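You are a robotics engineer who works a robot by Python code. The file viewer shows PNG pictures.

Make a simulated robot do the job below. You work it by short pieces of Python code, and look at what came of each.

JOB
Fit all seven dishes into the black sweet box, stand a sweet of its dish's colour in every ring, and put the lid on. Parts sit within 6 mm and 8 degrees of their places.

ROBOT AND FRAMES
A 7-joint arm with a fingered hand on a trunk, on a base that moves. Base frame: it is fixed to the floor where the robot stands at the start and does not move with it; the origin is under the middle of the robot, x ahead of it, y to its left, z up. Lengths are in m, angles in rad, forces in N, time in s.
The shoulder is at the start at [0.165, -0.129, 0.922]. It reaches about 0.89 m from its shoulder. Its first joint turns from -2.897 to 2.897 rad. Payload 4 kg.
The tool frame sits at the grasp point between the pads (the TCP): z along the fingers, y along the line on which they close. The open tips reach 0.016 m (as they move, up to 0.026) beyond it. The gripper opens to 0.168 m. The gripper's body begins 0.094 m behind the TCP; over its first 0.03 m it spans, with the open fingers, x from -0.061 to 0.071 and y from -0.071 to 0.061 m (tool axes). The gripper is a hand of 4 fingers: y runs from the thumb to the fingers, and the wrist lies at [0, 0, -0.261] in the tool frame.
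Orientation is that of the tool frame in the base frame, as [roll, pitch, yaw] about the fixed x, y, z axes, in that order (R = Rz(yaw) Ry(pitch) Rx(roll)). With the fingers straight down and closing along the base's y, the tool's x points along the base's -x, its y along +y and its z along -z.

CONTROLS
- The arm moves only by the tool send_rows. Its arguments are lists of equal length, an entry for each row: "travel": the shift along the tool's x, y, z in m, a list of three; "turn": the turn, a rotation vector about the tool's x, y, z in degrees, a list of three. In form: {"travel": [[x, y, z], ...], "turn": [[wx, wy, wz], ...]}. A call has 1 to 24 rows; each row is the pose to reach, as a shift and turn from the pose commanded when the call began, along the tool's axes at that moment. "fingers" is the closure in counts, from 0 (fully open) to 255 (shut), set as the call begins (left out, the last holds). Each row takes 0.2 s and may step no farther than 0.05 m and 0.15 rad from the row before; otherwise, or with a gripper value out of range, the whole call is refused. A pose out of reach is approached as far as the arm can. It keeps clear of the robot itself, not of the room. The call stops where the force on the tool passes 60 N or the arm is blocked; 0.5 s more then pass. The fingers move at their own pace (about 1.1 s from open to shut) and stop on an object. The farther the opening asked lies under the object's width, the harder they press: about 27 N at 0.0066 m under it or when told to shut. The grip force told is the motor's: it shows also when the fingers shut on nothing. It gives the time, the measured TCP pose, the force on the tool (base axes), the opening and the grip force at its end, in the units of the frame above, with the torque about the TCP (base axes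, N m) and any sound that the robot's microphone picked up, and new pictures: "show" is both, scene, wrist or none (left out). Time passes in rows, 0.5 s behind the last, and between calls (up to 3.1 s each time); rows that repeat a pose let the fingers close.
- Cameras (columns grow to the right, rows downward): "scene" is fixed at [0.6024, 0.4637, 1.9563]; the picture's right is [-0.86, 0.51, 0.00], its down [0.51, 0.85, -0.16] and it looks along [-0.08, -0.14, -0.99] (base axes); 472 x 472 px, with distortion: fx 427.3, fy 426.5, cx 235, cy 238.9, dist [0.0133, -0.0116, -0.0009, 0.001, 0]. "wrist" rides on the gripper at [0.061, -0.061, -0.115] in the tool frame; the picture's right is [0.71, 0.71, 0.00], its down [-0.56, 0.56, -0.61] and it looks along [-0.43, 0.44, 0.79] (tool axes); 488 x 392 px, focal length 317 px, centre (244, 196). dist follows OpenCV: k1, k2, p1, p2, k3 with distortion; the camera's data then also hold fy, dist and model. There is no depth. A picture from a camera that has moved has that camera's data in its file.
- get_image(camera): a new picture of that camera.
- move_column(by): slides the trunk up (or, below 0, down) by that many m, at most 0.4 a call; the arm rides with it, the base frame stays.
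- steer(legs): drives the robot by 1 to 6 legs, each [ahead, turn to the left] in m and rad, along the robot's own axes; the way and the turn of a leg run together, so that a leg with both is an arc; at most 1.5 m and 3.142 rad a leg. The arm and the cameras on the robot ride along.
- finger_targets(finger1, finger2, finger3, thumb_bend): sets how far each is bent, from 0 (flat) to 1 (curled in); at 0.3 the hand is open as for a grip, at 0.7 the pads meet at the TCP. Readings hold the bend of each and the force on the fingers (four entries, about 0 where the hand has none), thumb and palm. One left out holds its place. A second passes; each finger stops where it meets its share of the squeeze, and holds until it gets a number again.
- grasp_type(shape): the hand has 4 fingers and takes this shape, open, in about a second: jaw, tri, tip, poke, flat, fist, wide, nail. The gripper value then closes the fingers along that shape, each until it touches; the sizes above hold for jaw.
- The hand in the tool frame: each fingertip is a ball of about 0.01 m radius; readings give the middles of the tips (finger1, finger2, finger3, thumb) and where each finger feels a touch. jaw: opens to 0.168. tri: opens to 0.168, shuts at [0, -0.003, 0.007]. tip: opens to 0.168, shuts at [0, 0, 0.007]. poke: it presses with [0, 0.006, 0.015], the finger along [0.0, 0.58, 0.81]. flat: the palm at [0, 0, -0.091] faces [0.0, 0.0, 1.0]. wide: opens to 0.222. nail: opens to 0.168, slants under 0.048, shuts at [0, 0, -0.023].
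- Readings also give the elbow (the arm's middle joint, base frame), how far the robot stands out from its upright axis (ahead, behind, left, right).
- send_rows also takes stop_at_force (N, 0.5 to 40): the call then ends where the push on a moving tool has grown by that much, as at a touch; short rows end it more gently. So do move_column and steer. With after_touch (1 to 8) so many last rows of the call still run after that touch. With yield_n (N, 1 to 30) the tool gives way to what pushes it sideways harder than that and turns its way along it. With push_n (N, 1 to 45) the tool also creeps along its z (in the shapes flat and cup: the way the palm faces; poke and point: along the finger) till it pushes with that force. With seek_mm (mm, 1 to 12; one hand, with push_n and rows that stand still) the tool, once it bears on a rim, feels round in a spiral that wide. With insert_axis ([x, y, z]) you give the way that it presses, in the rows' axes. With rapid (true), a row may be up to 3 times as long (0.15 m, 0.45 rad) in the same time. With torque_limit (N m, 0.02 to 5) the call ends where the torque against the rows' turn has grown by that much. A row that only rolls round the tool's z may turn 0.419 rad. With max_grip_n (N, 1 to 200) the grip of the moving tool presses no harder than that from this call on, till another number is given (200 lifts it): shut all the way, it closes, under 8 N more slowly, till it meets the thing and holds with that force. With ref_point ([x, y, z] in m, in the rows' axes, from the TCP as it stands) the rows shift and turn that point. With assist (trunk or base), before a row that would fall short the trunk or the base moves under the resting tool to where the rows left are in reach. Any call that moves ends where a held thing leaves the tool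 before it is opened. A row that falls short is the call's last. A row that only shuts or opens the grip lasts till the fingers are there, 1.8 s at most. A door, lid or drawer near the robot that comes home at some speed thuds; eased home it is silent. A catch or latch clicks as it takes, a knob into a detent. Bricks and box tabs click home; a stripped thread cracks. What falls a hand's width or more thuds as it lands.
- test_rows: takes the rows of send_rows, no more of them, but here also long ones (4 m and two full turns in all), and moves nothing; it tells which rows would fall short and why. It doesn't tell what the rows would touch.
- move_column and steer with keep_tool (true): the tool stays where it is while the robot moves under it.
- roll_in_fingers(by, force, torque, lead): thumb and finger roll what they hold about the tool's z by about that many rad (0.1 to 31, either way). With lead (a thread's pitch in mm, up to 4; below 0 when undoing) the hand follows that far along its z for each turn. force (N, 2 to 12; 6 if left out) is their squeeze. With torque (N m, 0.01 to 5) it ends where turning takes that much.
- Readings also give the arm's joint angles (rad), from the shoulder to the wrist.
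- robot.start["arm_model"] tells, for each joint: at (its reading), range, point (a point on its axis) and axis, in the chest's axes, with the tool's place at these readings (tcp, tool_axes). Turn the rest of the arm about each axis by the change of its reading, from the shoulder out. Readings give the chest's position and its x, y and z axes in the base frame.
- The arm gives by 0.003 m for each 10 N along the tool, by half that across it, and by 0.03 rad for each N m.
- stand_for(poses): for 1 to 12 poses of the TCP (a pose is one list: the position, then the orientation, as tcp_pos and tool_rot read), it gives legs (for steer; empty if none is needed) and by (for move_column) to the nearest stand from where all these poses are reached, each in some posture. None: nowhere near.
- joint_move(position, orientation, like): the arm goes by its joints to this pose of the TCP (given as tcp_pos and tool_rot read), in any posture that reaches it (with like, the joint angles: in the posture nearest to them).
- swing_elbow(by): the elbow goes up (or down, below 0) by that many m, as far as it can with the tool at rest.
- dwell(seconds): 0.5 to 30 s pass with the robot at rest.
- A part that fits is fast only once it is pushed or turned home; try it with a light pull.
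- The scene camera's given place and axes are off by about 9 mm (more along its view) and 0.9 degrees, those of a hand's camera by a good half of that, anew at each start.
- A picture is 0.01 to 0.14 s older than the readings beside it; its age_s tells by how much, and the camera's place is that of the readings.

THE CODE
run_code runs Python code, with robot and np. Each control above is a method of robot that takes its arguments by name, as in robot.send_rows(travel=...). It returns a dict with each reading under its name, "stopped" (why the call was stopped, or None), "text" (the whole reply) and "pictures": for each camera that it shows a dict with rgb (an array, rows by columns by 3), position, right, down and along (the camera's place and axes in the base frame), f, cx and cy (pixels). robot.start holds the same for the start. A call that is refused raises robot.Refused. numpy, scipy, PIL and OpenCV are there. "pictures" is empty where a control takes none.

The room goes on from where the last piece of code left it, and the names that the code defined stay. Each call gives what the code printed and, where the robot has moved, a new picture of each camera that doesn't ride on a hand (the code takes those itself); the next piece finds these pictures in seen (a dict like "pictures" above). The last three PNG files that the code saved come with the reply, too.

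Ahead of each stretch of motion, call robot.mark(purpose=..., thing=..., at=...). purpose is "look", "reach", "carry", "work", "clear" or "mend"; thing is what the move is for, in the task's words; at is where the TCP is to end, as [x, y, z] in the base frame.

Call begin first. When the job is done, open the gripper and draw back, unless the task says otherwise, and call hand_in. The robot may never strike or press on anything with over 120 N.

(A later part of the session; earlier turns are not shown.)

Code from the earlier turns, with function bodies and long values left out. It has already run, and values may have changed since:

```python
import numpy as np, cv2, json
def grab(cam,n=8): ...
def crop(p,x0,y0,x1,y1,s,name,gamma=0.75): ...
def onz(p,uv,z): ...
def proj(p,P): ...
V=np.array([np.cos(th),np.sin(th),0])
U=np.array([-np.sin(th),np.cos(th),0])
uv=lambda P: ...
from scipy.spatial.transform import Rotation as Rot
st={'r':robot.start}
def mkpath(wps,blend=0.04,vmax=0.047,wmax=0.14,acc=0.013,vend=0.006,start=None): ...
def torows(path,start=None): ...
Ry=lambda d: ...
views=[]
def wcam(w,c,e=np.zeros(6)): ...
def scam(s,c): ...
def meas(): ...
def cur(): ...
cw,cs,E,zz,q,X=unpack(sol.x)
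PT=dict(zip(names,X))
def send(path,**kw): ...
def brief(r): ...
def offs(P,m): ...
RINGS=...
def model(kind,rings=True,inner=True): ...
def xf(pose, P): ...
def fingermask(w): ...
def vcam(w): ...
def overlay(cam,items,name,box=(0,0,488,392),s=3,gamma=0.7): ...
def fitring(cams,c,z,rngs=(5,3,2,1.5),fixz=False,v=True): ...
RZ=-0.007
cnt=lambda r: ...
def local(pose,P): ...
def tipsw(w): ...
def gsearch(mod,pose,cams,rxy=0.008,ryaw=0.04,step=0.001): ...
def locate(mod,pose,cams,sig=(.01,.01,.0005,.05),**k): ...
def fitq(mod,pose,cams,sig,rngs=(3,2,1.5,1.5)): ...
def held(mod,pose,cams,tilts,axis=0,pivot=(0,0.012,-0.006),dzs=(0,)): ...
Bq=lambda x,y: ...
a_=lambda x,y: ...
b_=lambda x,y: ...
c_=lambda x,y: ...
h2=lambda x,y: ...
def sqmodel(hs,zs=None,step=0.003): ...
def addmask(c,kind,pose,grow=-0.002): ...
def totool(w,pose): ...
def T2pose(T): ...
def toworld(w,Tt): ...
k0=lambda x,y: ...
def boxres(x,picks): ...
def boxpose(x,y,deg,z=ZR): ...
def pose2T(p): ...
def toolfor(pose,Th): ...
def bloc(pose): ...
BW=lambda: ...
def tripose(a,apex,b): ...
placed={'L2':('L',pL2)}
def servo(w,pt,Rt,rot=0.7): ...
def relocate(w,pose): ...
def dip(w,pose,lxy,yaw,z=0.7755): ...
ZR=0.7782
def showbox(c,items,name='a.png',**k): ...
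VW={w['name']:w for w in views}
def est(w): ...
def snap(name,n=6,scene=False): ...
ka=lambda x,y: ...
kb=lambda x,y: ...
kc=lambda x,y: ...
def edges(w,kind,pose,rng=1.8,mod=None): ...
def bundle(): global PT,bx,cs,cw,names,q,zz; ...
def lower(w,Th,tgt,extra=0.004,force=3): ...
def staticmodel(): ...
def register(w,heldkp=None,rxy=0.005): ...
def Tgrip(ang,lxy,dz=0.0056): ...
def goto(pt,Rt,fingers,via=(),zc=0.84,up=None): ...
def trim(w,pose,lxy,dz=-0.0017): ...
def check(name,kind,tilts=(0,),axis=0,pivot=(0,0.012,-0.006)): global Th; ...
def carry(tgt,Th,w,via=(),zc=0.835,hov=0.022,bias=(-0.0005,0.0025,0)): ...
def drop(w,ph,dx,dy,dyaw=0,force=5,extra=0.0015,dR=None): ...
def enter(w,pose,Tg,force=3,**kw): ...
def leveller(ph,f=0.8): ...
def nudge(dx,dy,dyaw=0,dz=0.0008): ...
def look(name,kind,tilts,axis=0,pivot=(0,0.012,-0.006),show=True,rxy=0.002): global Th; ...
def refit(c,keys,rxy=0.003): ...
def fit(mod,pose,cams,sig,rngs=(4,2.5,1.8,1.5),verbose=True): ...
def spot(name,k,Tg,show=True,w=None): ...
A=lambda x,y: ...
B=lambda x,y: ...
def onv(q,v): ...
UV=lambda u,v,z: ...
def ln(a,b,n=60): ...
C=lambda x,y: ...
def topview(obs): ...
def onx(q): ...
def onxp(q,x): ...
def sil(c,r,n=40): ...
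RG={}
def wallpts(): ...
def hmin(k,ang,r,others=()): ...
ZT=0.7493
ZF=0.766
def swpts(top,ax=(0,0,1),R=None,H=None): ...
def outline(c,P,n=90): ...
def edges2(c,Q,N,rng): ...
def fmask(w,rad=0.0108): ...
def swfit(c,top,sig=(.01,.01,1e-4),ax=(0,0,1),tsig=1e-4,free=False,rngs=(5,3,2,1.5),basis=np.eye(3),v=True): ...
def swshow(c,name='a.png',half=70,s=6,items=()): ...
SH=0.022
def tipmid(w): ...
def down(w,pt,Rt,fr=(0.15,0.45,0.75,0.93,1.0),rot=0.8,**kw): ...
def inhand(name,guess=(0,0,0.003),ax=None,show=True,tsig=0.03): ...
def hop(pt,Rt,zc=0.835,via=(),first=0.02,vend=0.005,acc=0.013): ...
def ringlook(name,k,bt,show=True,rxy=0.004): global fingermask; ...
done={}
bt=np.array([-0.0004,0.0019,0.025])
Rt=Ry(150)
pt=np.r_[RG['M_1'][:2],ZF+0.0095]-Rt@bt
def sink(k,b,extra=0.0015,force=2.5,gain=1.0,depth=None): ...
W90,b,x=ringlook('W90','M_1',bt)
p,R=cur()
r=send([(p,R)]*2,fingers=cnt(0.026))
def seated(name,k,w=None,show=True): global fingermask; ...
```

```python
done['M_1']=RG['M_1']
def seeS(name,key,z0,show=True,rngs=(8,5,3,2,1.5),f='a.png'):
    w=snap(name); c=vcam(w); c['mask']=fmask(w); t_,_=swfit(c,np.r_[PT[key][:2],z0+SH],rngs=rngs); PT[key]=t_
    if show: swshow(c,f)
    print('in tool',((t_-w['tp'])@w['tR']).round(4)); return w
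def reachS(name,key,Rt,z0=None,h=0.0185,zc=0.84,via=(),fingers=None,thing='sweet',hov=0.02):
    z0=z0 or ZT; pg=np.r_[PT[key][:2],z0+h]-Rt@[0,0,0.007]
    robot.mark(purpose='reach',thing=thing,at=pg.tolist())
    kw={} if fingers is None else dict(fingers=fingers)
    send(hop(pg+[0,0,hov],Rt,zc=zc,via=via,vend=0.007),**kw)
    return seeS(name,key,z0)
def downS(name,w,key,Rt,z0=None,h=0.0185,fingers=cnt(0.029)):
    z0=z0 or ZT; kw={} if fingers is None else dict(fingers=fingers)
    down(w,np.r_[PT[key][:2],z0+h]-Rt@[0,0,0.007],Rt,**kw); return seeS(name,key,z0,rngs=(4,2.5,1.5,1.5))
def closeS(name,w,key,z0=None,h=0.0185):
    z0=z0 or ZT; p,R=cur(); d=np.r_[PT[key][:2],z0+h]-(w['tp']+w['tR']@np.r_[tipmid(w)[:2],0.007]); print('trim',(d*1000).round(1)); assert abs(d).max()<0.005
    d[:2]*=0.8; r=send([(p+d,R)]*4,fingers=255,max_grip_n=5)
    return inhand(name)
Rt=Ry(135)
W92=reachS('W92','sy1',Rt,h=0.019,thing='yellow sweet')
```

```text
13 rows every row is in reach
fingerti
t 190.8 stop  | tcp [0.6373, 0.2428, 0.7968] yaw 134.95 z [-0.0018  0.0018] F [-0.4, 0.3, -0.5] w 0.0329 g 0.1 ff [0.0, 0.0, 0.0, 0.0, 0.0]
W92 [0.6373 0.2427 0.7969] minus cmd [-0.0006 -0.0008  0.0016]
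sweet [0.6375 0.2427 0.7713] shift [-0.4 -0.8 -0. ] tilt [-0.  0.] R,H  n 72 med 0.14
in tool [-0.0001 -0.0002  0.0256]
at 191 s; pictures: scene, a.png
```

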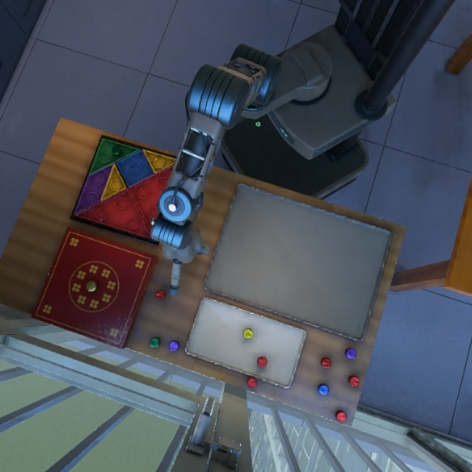

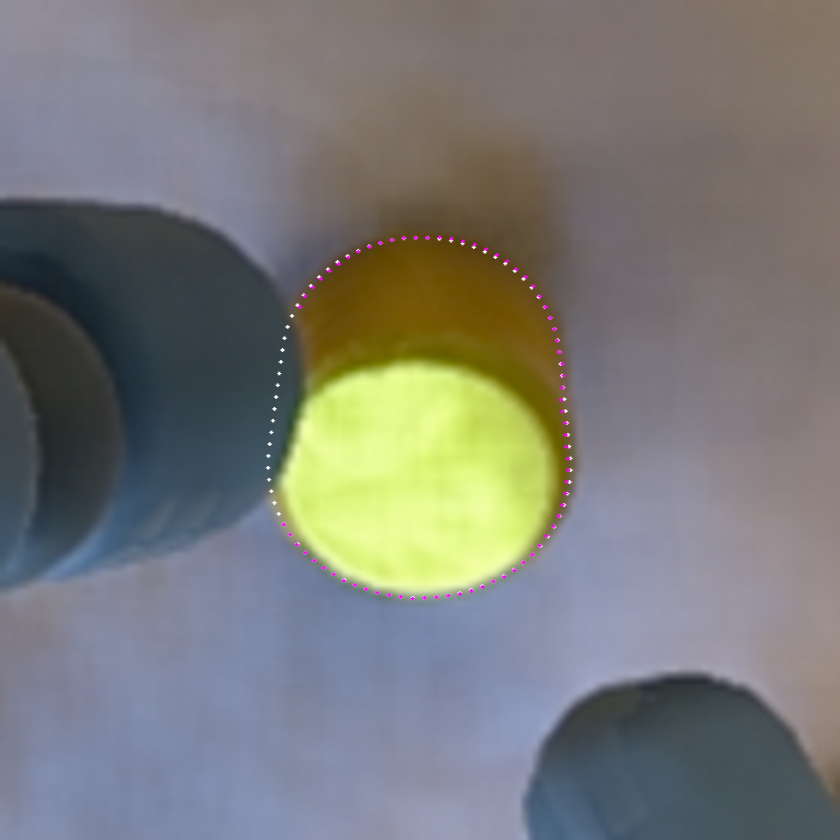

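```python
W93=downS('W93',W92,'sy1',Rt,h=0.0183,fingers=cnt(0.028))
W94,tt,at=closeS('W94',W93,'sy1',h=0.0183)
```

```text
t 192.0 stop  | tcp [0.6357, 0.2425, 0.7744] yaw 134.95 z [-0.0018  0.0018] F [0.5, -0.3, 0.0] w 0.0363 g 0.1 ff [0.0, 0.0, 0.0, 0.1, 0.1]
W93 [0.6358 0.2421 0.7742] minus cmd [-0.0023 -0.0013  0.0012]
sweet [0.6371 0.2424 0.7713] shift [-0.4 -0.2  0. ] tilt [-0.  0.] R,H  n 79 med 0.13
in tool [-0.0011 -0.0007  0.0029]
trim [ 1.7 -0.   0.4]
t 193.3 stop  | tcp [0.6375, 0.2418, 0.7753] yaw 134.95 z [-0.0018  0.0018] F [0.8, -0.5, 0.3] w 0.023 g 5.0 ff [0.1, 5.5, 0.0, 0.0, 5.5]
   mean force [0.07, -0.15, 0.4]
   touch [None, [-0.0009, 0.0133, 0.0073], None, [0.0018, -0.0132, 0.0058]]
W94 [0.6381 0.2414 0.7746] minus cmd [-0.0013 -0.002   0.0012]
sweet [0.6378 0.2413 0.7725] shift [ 0.3 -0.2 -1. ] tilt [0.2 0.5] R,H  n 56 med 0.13
top in tool [0.0003 0.0001 0.002 ] bottom [ 0.0005 -0.0001  0.024 ] tips [[0.0, 0.0206, 0.0072], [-0.0002, -0.02, 0.0061]]
at 193 s; pictures: scene, a.png
```

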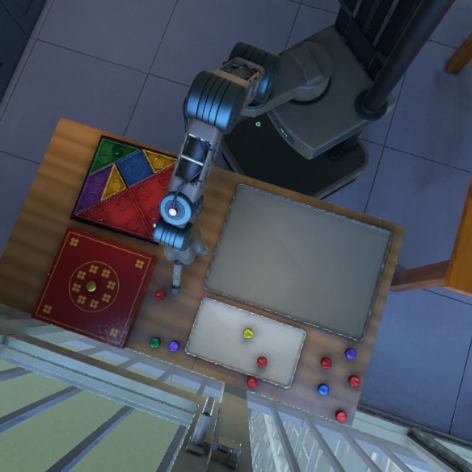

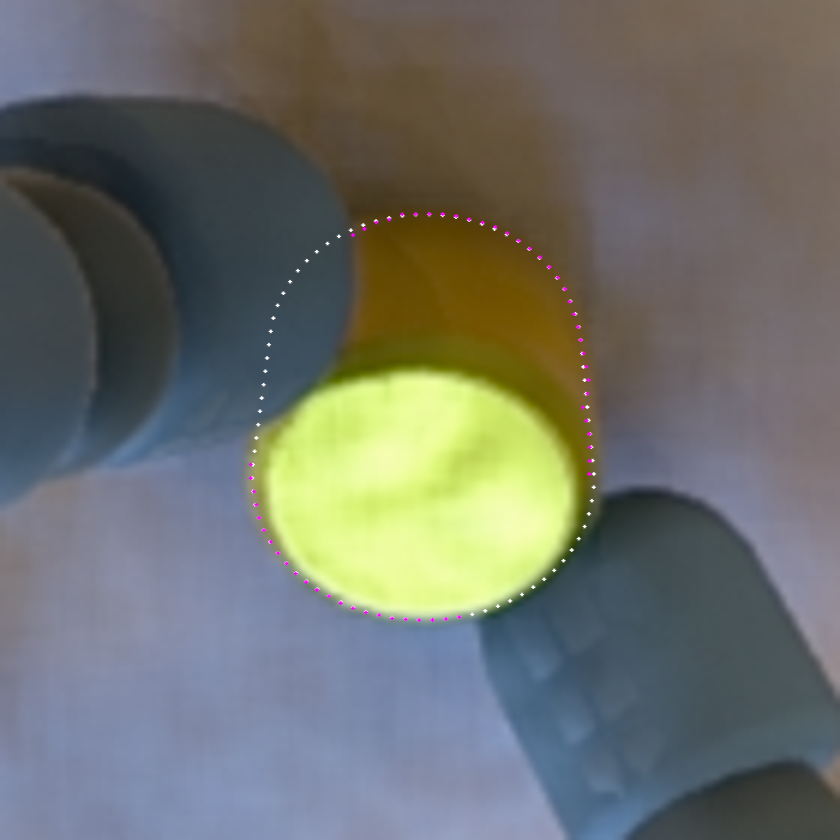

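```python
def carryS(name,k,bt,Rt,thing,zc=0.84,via=(),bias=(-0.0006,-0.0014,0),hov=0.009):
    pt=np.r_[RG[k][:2],ZF+hov]-Rt@bt
    robot.mark(purpose='carry',thing=thing,at=(pt-[0,0,hov]).tolist())
    send(hop(pt+bias,Rt,zc=zc,via=via))
    return ringlook(name,k,bt)
bt=np.array([0.0003,0.0002,0.0243]); Rt=Ry(132.5)
W95,b,x=carryS('W95','S1_0',bt,Rt,'yellow sweet',zc=0.835)
```

```text
11 rows every row is in reach
fingerti
t 195.8 stop  | tcp [0.5845, -0.0191, 0.7989] yaw 132.61 z [-0.0016  0.0047] F [-0.4, -0.6, 0.1] w 0.0205 g 4.8 ff [0.0, 5.4, 0.0, 0.0, 5.4]
   touch [None, [-0.001, 0.014, 0.0077], None, [0.0012, -0.0126, 0.0071]]
W95 [ 0.5846 -0.02    0.7982] minus cmd [-0.0024 -0.0012 -0.0011]
register [ 1.4  2.2  0.3  0.6  0.2 -0.3] 807
ring vs model [-0.4 -0.5] | ring - sweet [1.6 0.3] bottom over floor 8.2
at 196 s; pictures: scene, a.png
```

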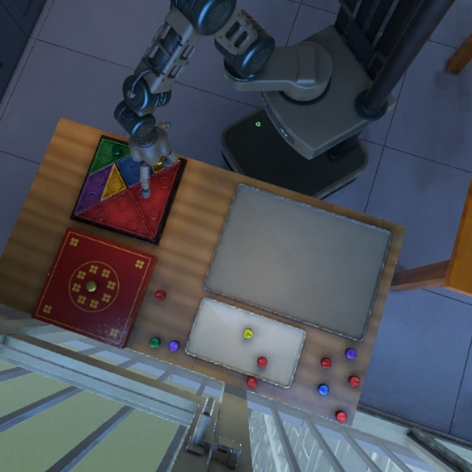

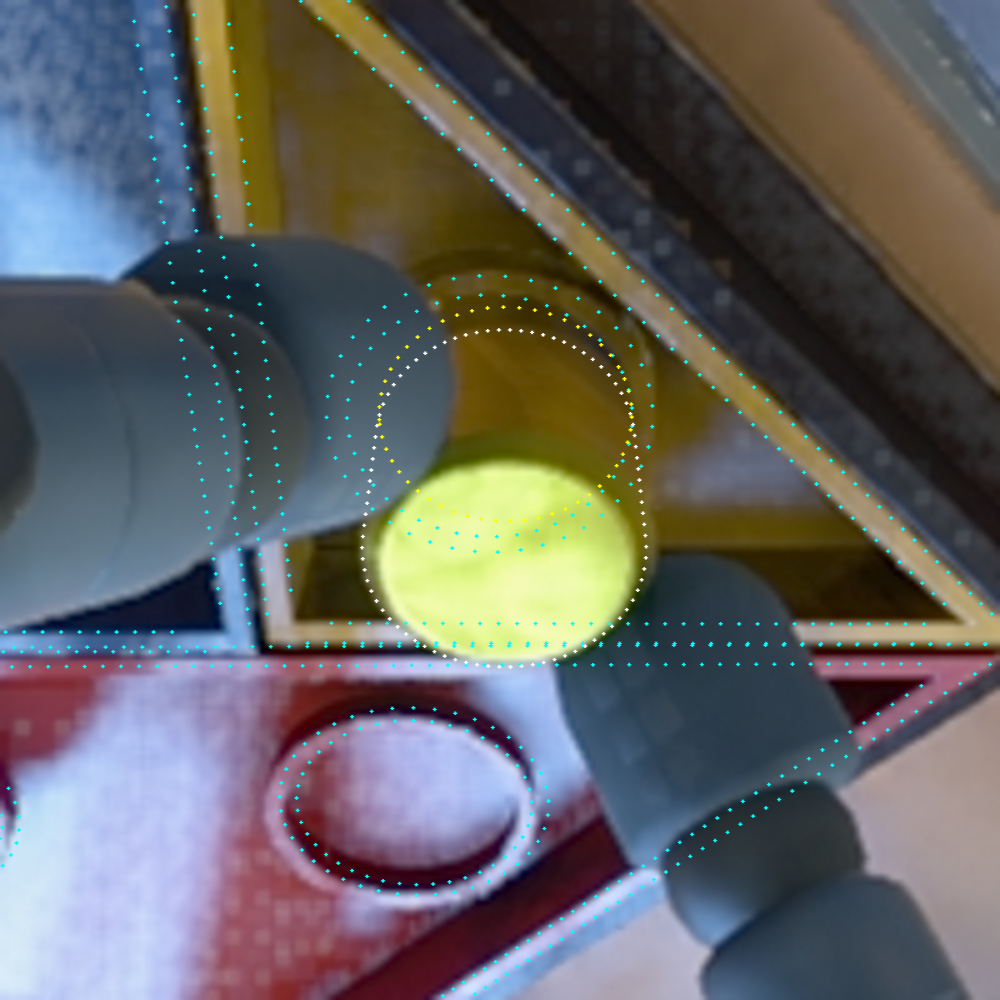

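```python
placed['L1']=('L',boxpose(-0.1208,-0.0004,-89.9))
for i,q in enumerate(RINGS['L']): RG['L1_%d'%i]=xf(placed['L1'][1],[q])[0]
r=sink('S1_0',b,gain=0.9,extra=0.0)
W96,b,x=ringlook('W96','S1_0',bt)
```

```text
t 196.9 stop  | tcp [0.5871, -0.0193, 0.792] yaw 132.61 z [-0.0016  0.0047] F [-0.4, -0.6, 2.2] w 0.0204 g 5.0 ff [0.0, 7.6, 0.0, 0.0, 8.3]
   touch [None, [-0.0016, 0.0143, 0.0081], None, [-0.0002, -0.0146, 0.0084]]
W96 [ 0.587  -0.0198  0.7925] minus cmd [-0.0014 -0.0012  0.0014]
register [ 0.2  2.5 -0.  -0.  -0.1  2.5] 814
ring vs model [-0.6 -0.1] | ring - sweet [ 0.4 -0.3] bottom over floor 2.2
at 197 s; pictures: scene, a.png
```

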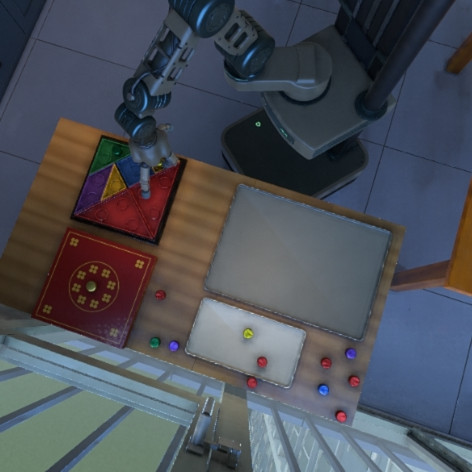

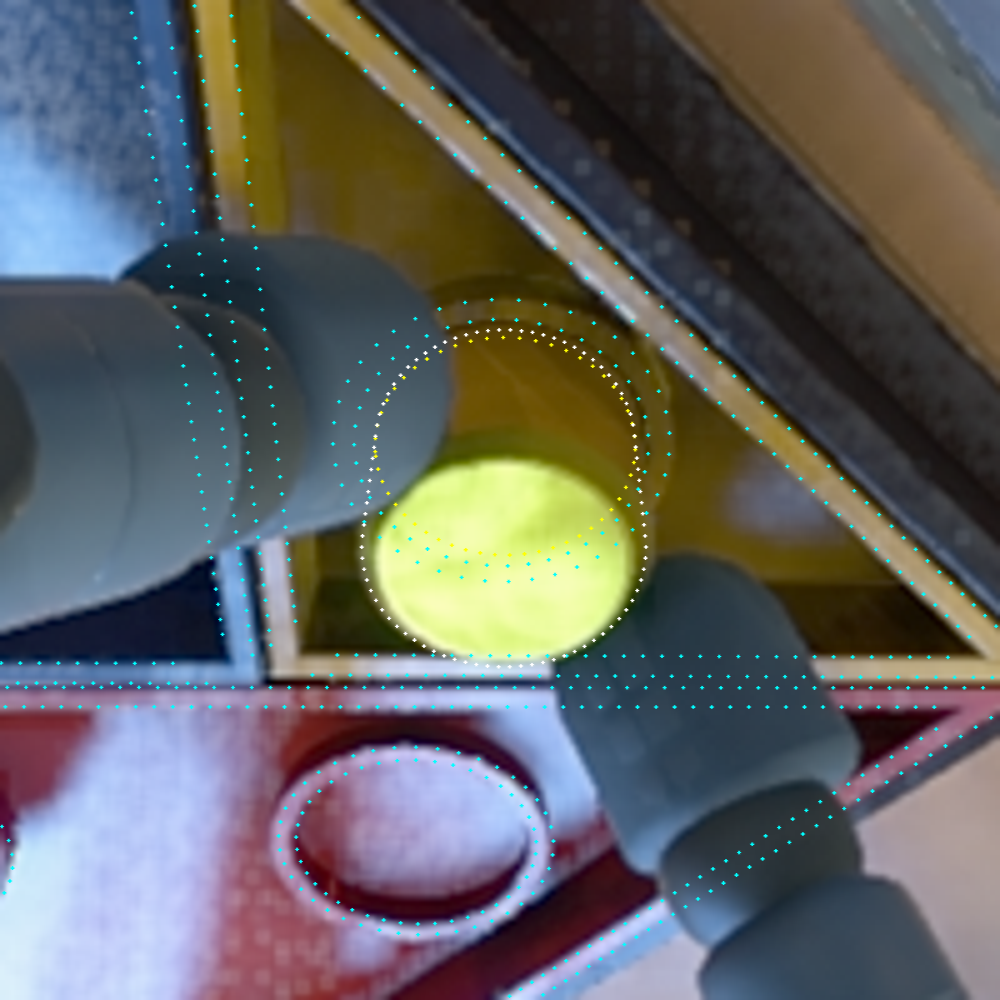

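```python
def letgo(name,k,thing,up=0.002,r_=0.0245):
    p,R=cur(); robot.mark(purpose='clear',thing=thing,at=(p+[0,0,0.03]).tolist())
    send([(p+[0,0,up*0.7],R),(p+[0,0,up],R)],fingers=cnt(r_)); w=seated(name,k); done[k]=RG[k]; return w
W97=letgo('W97','S1_0','yellow sweet',up=0.0025)
```

```text
t 197.8 stop  | tcp [0.5876, -0.0188, 0.7934] yaw 132.61 z [-0.0016  0.0047] F [-1.2, -0.4, 1.0] w 0.0277 g 0.1 ff [0.1, 0.7, 0.0, 0.1, 1.3]
   touch [None, [-0.0058, 0.0274, 0.0164], None, [-0.0059, -0.0268, 0.015]]
W97 [ 0.5876 -0.0197  0.793 ] minus cmd [-0.0008 -0.0011 -0.0006]
register [ 1.   1.8  1.1  1.3  0.5 -0.1] 779
sweet [ 0.5884 -0.0174  0.7883] shift [1.2 0.1 0.3] tilt [-0.  0.] R,H  n 50 med 0.40
at 198 s; pictures: scene, a.png
```

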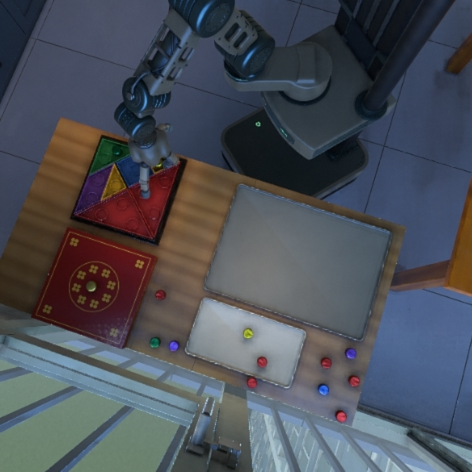

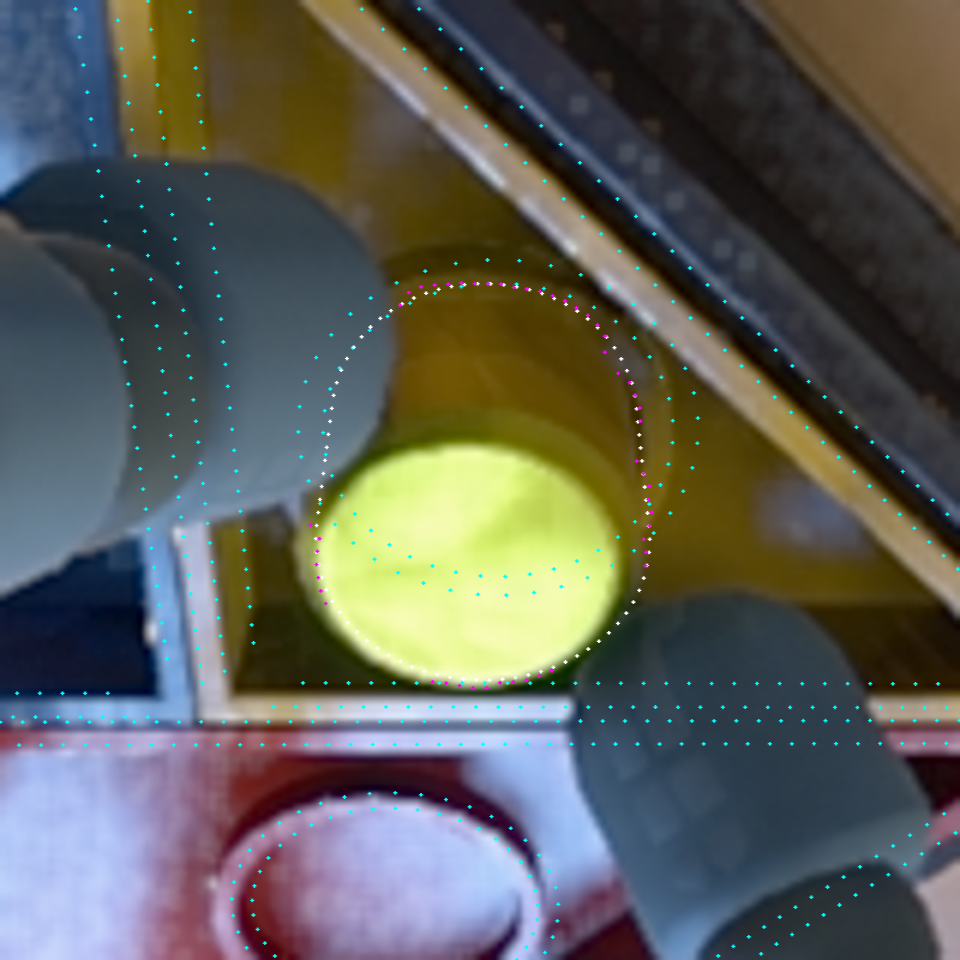

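```python
for w in views:
    c=wcam(w,cw); out=[]
    for z in (0.0,0.15,0.3,0.5):
        P=UV(0.30,0.41,z); q=proj(c,P)[0]; t=(0.735-c['position'][2])/(P[2]-c['position'][2]); X=uv(c['position']+t*(P-c['position']))
        if 0<q[0]<488 and 0<q[1]<392 and (P-c['position'])@c['along']>0 and (X[1]<0.385 or X[0]>0.335): out.append((z,q.round().tolist()))
    if out: print(w['name'],uv(c['position']).round(2),c['position'][2].round(2),out)
S=scam(grab('scene',10),cs); crop(S,200,0,472,330,4,'a.png',gamma=0.55)
```

```text
W0 [-0.31  0.2 ] 1.15 [(0.0, [419.0, 47.0]), (0.15, [441.0, 59.0]), (0.3, [469.0, 74.0])]
W22 [0.1  0.38] 0.89 [(0.0, [289.0, 33.0])]
W24 [0.1  0.38] 0.89 [(0.0, [291.0, 35.0]), (0.15, [299.0, 49.0])]
W25 [0.1  0.38] 0.89 [(0.0, [290.0, 35.0]), (0.15, [299.0, 49.0]), (0.3, [310.0, 69.0])]
W26 [0.1  0.38] 0.91 [(0.0, [289.0, 34.0]), (0.15, [297.0, 47.0])]
W76 [-0.46  0.36] 0.92 [(0.0, [384.0, 171.0]), (0.15, [402.0, 198.0]), (0.3, [425.0, 231.0]), (0.5, [467.0, 295.0])]
W77 [-0.46  0.36] 0.9 [(0.0, [377.0, 177.0]), (0.15, [396.0, 204.0]), (0.3, [420.0, 238.0]), (0.5, [465.0, 302.0])]
W78 [-0.46  0.36] 0.92 [(0.0, [376.0, 175.0]), (0.15, [393.0, 200.0]), (0.3, [416.0, 233.0]), (0.5, [460.0, 294.0])]
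W95 [-0.46  0.37] 0.91 [(0.0, [387.0, 167.0]), (0.15, [405.0, 194.0]), (0.3, [428.0, 228.0])]
W96 [-0.46  0.37] 0.9 [(0.0, [389.0, 168.0]), (0.15, [407.0, 195.0]), (0.3, [431.0, 230.0])]
W97 [-0.46  0.37] 0.9 [(0.0, [389.0, 168.0]), (0.15, [407.0, 195.0]), (0.3, [431.0, 229.0])]
at 198 s; pictures: a.png
```

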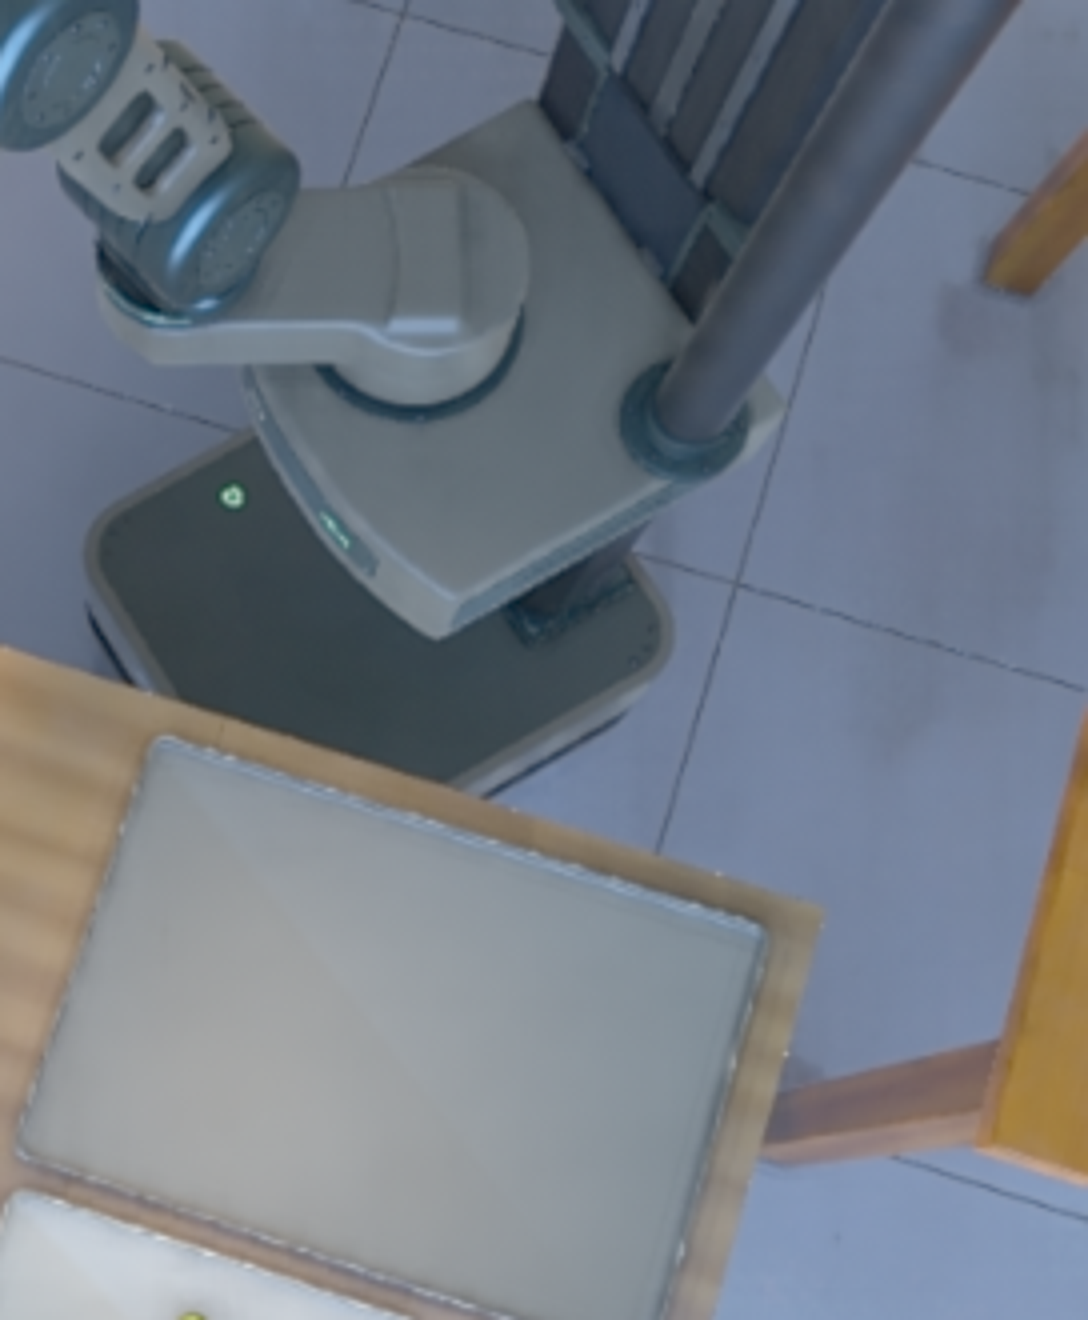

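```python
def post(u,v): return ln(UV(u,v,0),UV(u,v,0.72),25)
it=[(post(0.30,0.41),(0,255,0)),(post(-0.137,0.40),(255,0,0)),(post(0.55,0.45),(255,255,0))]
overlay(wcam(VW['W76'],cw),it,'a.png',box=(280,0,488,300),s=4,gamma=0.55)
overlay(wcam(VW['W25'],cw),it,'b.png',box=(100,0,488,160),s=3,gamma=0.55)
overlay(wcam(VW['W0'],cw),it,'c.png',box=(200,0,488,200),s=4,gamma=0.55)
```

```text
at 198 s; pictures: a.png, b.png, c.png
```

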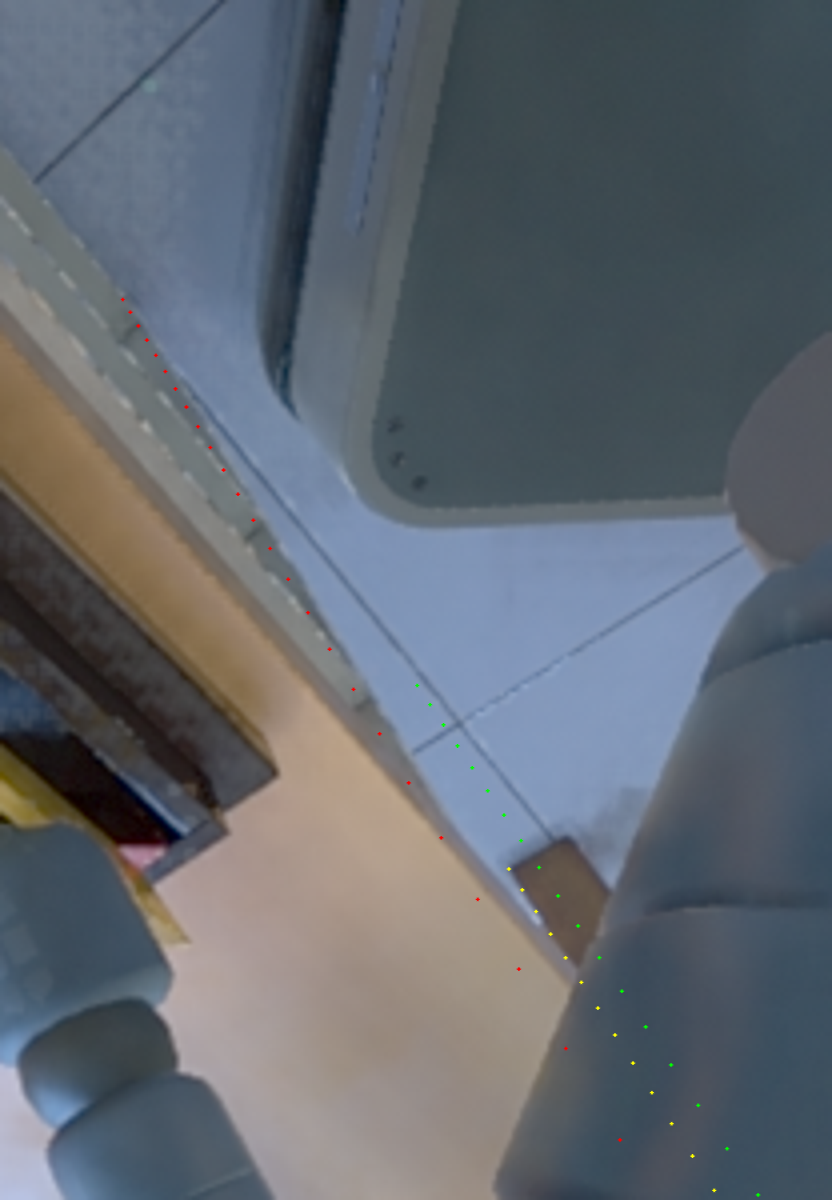

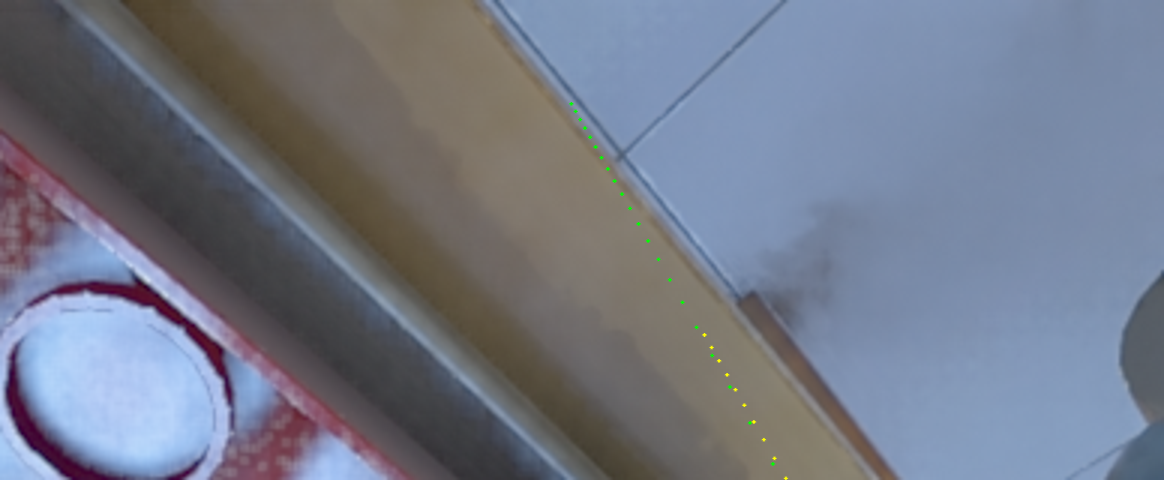

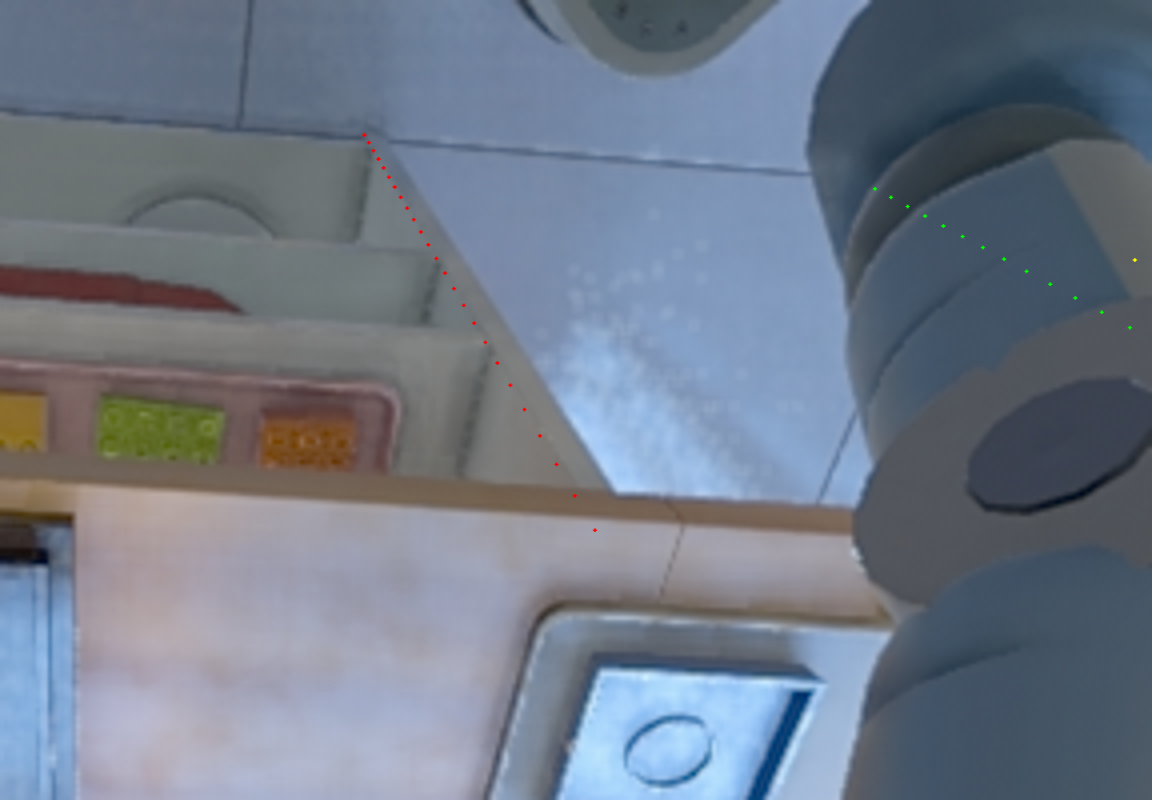

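```python
c0=wcam(VW['W0'],cw); c76=wcam(VW['W76'],cw)
Dd=lambda x,y:(200+x/4,y/4); Ee=lambda x,y:(280+x/4,y/4)
print('floor corner W0',uv(onz(c0,Dd(385,137),0)),uv(onz(c0,Dd(200,124),0)))
print(topview([(c0,Dd(600,472)),(c76,Ee(415,765))]),topview([(c0,Dd(500,315)),(c76,Ee(300,575))]))
for z in (0.2,0.25,0.3,0.35): print(z,onz(c76,Ee(440,140),z).round(3),onz(c76,Ee(600,520),z).round(3), onz(c76,Ee(352,470),z).round(3))
print(onz(c76,Ee(268,200),0.03),onz(c76,Ee(262,350),0.03))
am=robot.start['arm_model']; print(am)
```

```text
floor corner W0 [-0.12  0.4 ] [-0.273  0.401]
[-0.123  0.397] [-0.123  0.397]
0.2 [0.274 0.028 0.2  ] [0.126 0.247 0.2  ] [0.285 0.207 0.2  ]
0.25 [0.295 0.018 0.25 ] [0.157 0.222 0.25 ] [0.305 0.184 0.25 ]
0.3 [0.315 0.008 0.3  ] [0.188 0.197 0.3  ] [0.325 0.162 0.3  ]
0.35 [ 0.336 -0.002  0.35 ] [0.219 0.172 0.35 ] [0.345 0.14  0.35 ]
[0.3078 0.0912 0.03  ] [0.2975 0.1893 0.03  ]
{'at': [0.88733, -1.02224, -0.16493, 1.73695, -0.73182, 1.56975, -0.70407], 'range': [[-2.86234, 2.86234], [-2.35619, 2.35619], [-1.46608, 2.05949], [0.03491, 2.56563], [-1.46608, 1.46608], [-2.00713, 2.00713], [-3.00197, 3.00197]], 'point': [[0.06, 0.0, -0.1597], [0.1648, -0.1287, -0.0797], [0.1648, -0.1287, 0.0001], [0.1573, -0.1297, 0.2647], [0.3669, -0.1012, 0.3004], [0.4154, -0.0442, 0.3003], [0.4154, -0.0441, 0.2303]], 'axis': [[0.0, 0.0, -1.0], [0.0, 0.0, -1.0], [-0.1346, 0.9909, 0.0], [-0.1346, 0.9909, 0.0], [-0.0012, -0.0002, -1.0], [-0.7623, 0.6473, 0.0008], [-0.0005, 0.0007, -1.0]], 'slides': [False, False, False, False, False, False, False], 'tcp': [0.4153, -0.044, 0.0395], 'tool_axes': [[-1.0, 0.0, 0.0005], [0.0, 1.0, 0.0007], [-0.0005, 0.0007, -1.0]]}
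at 198 s; pictures: none, as the robot has not moved
```

```python
def simlegs(s,legs):
    out=[np.array(s,float)]
    for d,a in legs:
        for i in range(20):
            x,y,h=out[-1]; out.append(np.array([x+d/20*np.cos(h+a/40),y+d/20*np.sin(h+a/40),h+a/20]))
    return np.array(out)
def foot(s,rr=0.04):
    P=[]
    for sx,sy,a0 in ((1,1,0),(-1,1,90),(-1,-1,180),(1,-1,270)):
        t=np.radians(np.linspace(a0,a0+90,8)); P+=list(np.c_[sx*(0.255-rr)+rr*np.cos(t),sy*(0.267-rr)+rr*np.sin(t)])
    P=np.array(P+P[:1]); P=np.concatenate([ln(P[i],P[i+1],25 if i%8==7 else 2) for i in range(len(P)-1)])
    return xf(np.r_[s[0],s[1],0,s[2]],P)
def shelfgap(s,rr=0.0001):
    F=foot(s,rr); u=F[:,:2]@U[:2]; v=F[:,:2]@V[:2]; return np.hypot(np.maximum(u+0.122,0),np.maximum(0.398-v,0)).min()
legs=[[-0.15,np.radians(-75)],[-0.085,0],[0,np.radians(83)],[0.164,0]]
tr=simlegs([0.06,-0.001,0],legs); print(tr[-1],np.degrees(tr[-1][2]),'min gap',min(shelfgap(s) for s in tr[:-20]),'end gap',shelfgap(tr[-1]))
J=tr[-1][:2]+0.06*np.array([np.cos(tr[-1][2]),np.sin(tr[-1][2])])
print({k:round(np.linalg.norm(P[:2]-J),3) for k,P in list(PT.items())+list(RG.items()) if k[0] in 'stLPMQS' or k=='knob'})
overlay(S,[(foot(s),(255,255,0)) for s in tr[::10]]+[(foot(tr[-1]),(0,255,0))],'a.png',box=(0,0,472,472),s=2,gamma=0.55)
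```

```text
[0.0897 0.1889 0.1396] 7.999999999999998 min gap 0.029231077868050914 end gap 0.030844170686645425
{'knob': np.float64(0.762), 'sb': np.float64(0.667), 'sg1': np.float64(0.404), 'sg2': np.float64(0.728), 'sp1': np.float64(0.701), 'sp2': np.float64(0.574), 'sr1': np.float64(0.629), 'sr3': np.float64(0.685), 'sr4': np.float64(0.598), 'sr5': np.float64(0.646), 'sr6': np.float64(0.733), 'sy1': np.float64(0.49), 'tr2': np.float64(0.625), 'ty2': np.float64(0.57), 'L2_0': np.float64(0.608), 'L2_1': np.float64(0.673), 'L2_2': np.float64(0.596), 'L1_0': np.float64(0.542), 'L1_1': np.float64(0.529), 'L1_2': np.float64(0.478), 'P_0': np.float64(0.689), 'P_1': np.float64(0.664), 'M_0': np.float64(0.645), 'M_1': np.float64(0.608), 'S2_0': np.float64(0.616), 'S1_0': np.float64(0.488), 'Q_0': np.float64(0.557)}
at 198 s; pictures: a.png
```

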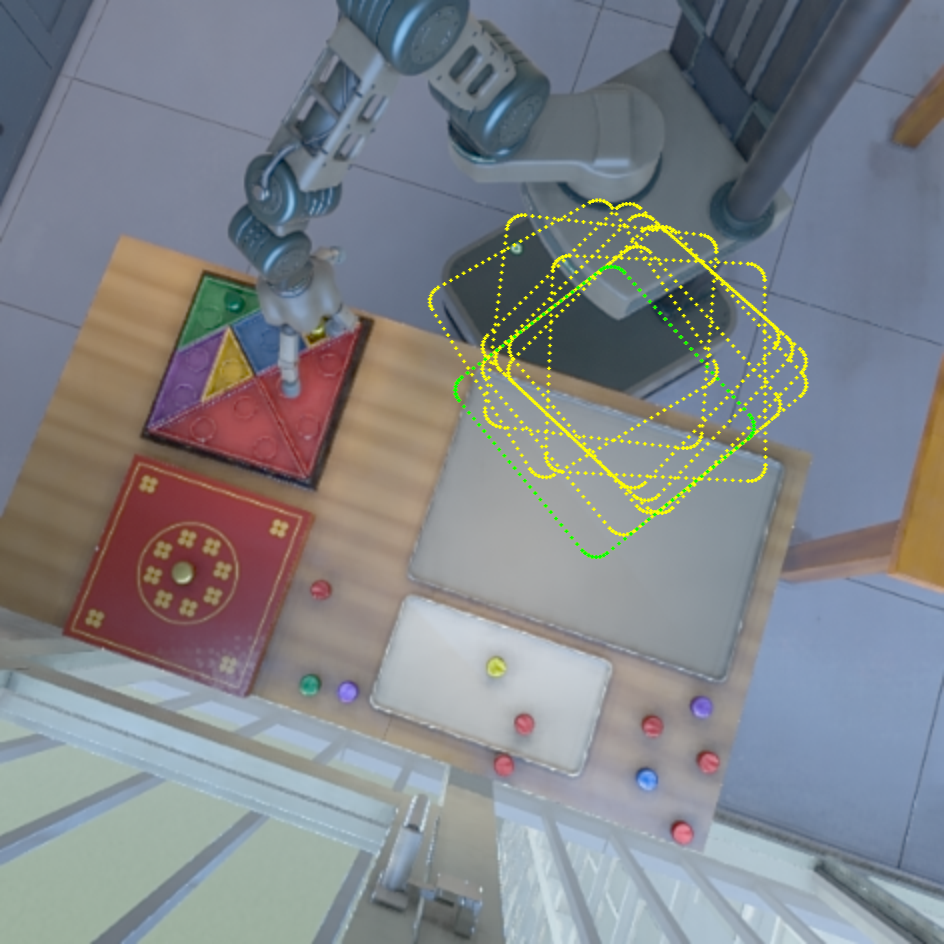

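```python
robot.mark(purpose='clear',thing='yellow sweet',at=(cur()[0]+[0,0,0.1]).tolist())
r=robot.move_column(by=0.1); st['r']=r; brief(r)
robot.mark(purpose='reach',thing='red sweet',at=[0.767,0.315,0.775])
r=robot.steer(legs=[[float(a),float(b)] for a,b in legs[:3]]); st['r']=r; brief(r)
print(r['robot x, y, heading'],r['chest position'],r['chest axes'][0],r['trunk travel left (down, up)'])
```

```text
t 199.5 stop  | tcp [0.5881, -0.0203, 0.893] yaw 132.61 z [-0.0016  0.0047] F [-0.1, 0.1, 0.3] w 0.0306 g 0.0 ff [0.0, 0.1, 0.0, 0.1, 0.0]
t 207.3 stop  | tcp [0.4547, 0.2056, 0.893] yaw 139.31 z [-0.0007  0.0032] F [-0.8, 0.1, -0.9] w 0.0306 g 0.2 ff [0.1, 0.0, 0.0, 0.0, 0.1]
[-0.0703, 0.1634, 0.118] [-0.0705, 0.1628, 1.1009] [0.9931, 0.1172, 0.0] [-0.586, 0.004]
at 207 s; pictures: scene
```

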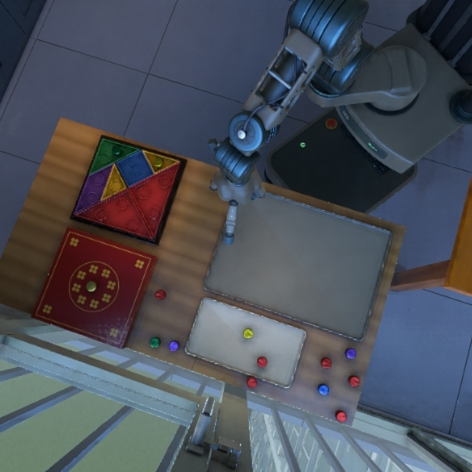

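```python
S2_=scam(grab('scene',6),cs); s=[-0.0705,0.163,0.1175]
overlay(S2_,[(foot(s,0.06)+[0,0,0.285],(0,255,0))],'a.png',box=(230,30,450,250),s=4,gamma=0.55)
overlay(S,[(foot([0.06,-0.001,0],0.06)+[0,0,0.285],(0,255,0))],'b.png',box=(190,30,410,250),s=4,gamma=0.55)
print([round(shelfgap(simlegs(s,[[d,0]])[-1]),3) for d in (0.16,0.168,0.175)])
```

```text
[np.float64(0.034), np.float64(0.026), np.float64(0.019)]
at 207 s; pictures: a.png, b.png
```

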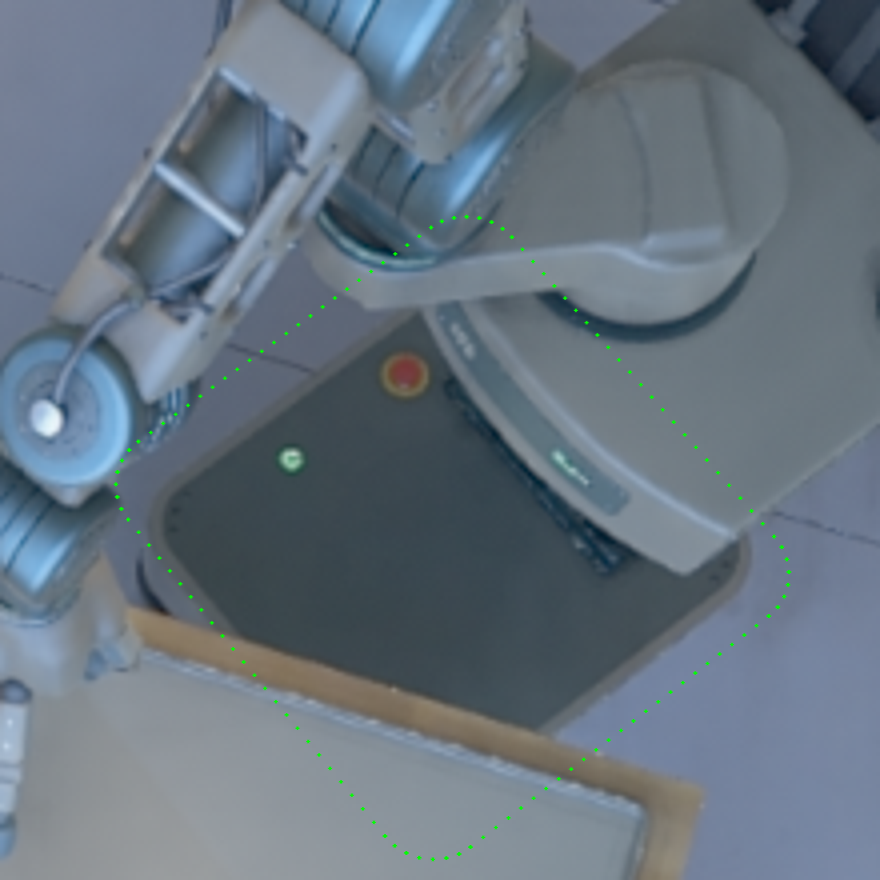

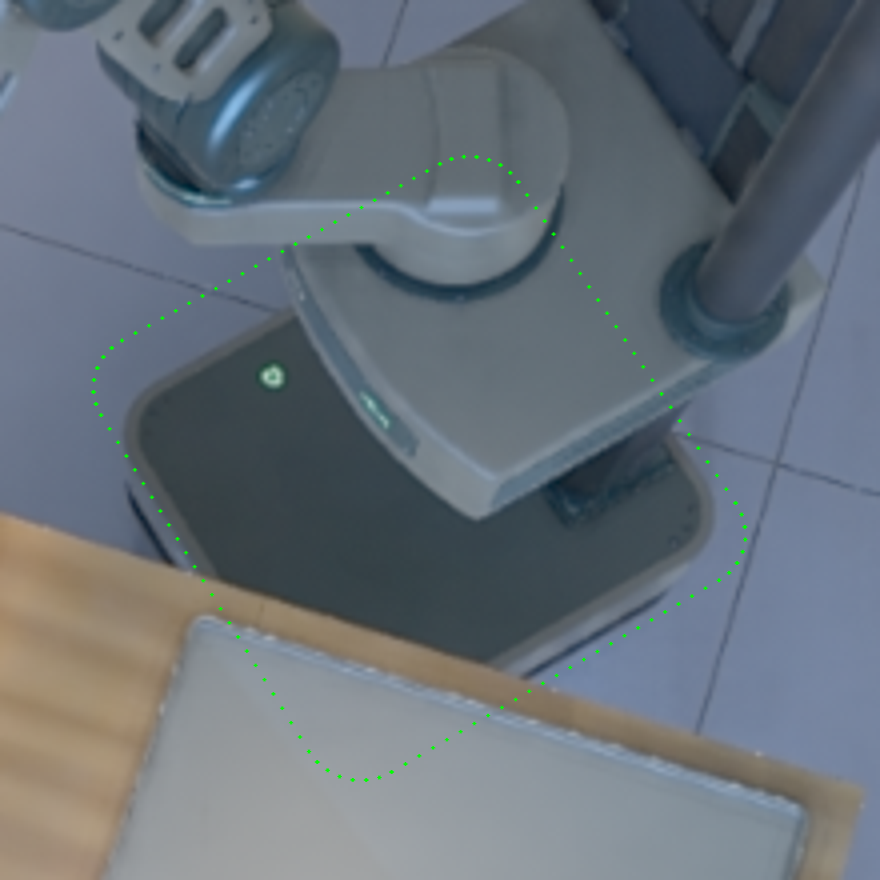

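```python
r=robot.steer(legs=[[0.168,0.0]]); st['r']=r; brief(r)
print(r['robot x, y, heading'],r['chest position'],r['chest axes'][0],r['joint angles'],r['joints allow a turn about the tool\'s z of'])
st['cmd']=meas()
W98=snap('W98',scene=True); c=vcam(W98)
overlay(c,[([PT[k] for k in ('sr1','sg2','sp1','ty2','tr2','sr3','knob')],(0,255,0))],'a.png',s=2)
```

```text
t 208.9 stop  | tcp [0.6184, 0.2247, 0.8919] yaw 139.19 z [-0.0007  0.0032] F [0.4, 0.5, -0.5] w 0.0306 g 0.0 ff [0.1, 0.1, 0.0, 0.0, 0.0]
Traceback (most recent call last):
  File "code142", line 2, in <module>
    print(r['robot x, y, heading'],r['chest position'],r['chest axes'][0],r['joint angles'],r['joints allow a turn about the tool\'s z of'])
                                                                                            ~^^^^^^^^^^^^^^^^^^^^^^^^^^^^^^^^^^^^^^^^^^^^^^
KeyError: "joints allow a turn about the tool's z of"
at 209 s; pictures: scene
```

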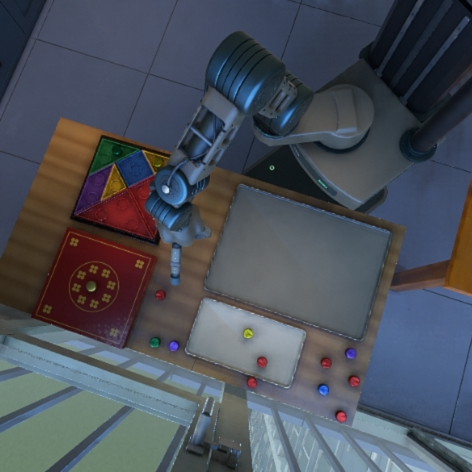

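```python
print(r['robot x, y, heading'],r['chest position'],r['chest axes'][0],r['joint angles'])
st['cmd']=meas()
W98=snap('W98',scene=True); c=vcam(W98)
st['cmd']=(W98['tp'].copy(),W98['tR'].copy()); W98['cmd']=st['cmd']
overlay(c,[([PT[k] for k in ('sr1','sg2','sp1','ty2','tr2','sr3','knob')],(0,255,0))],'a.png',s=2)
J1=np.array(r['chest position'][:2])+0.06*np.array(r['chest axes'][0][:2]); print(J1)
```

```text
[0.0905, 0.182, 0.122] [0.0925, 0.1823, 1.1018] [0.9932, 0.1166, -0.0004] [0.541, -0.737, 0.302, 2.101, -0.005, 0.738, -2.114]
W98 [0.6187 0.2244 0.8921] minus cmd [ 0.0003 -0.0003  0.0002]
[0.1521 0.1893]
at 209 s; pictures: a.png
```

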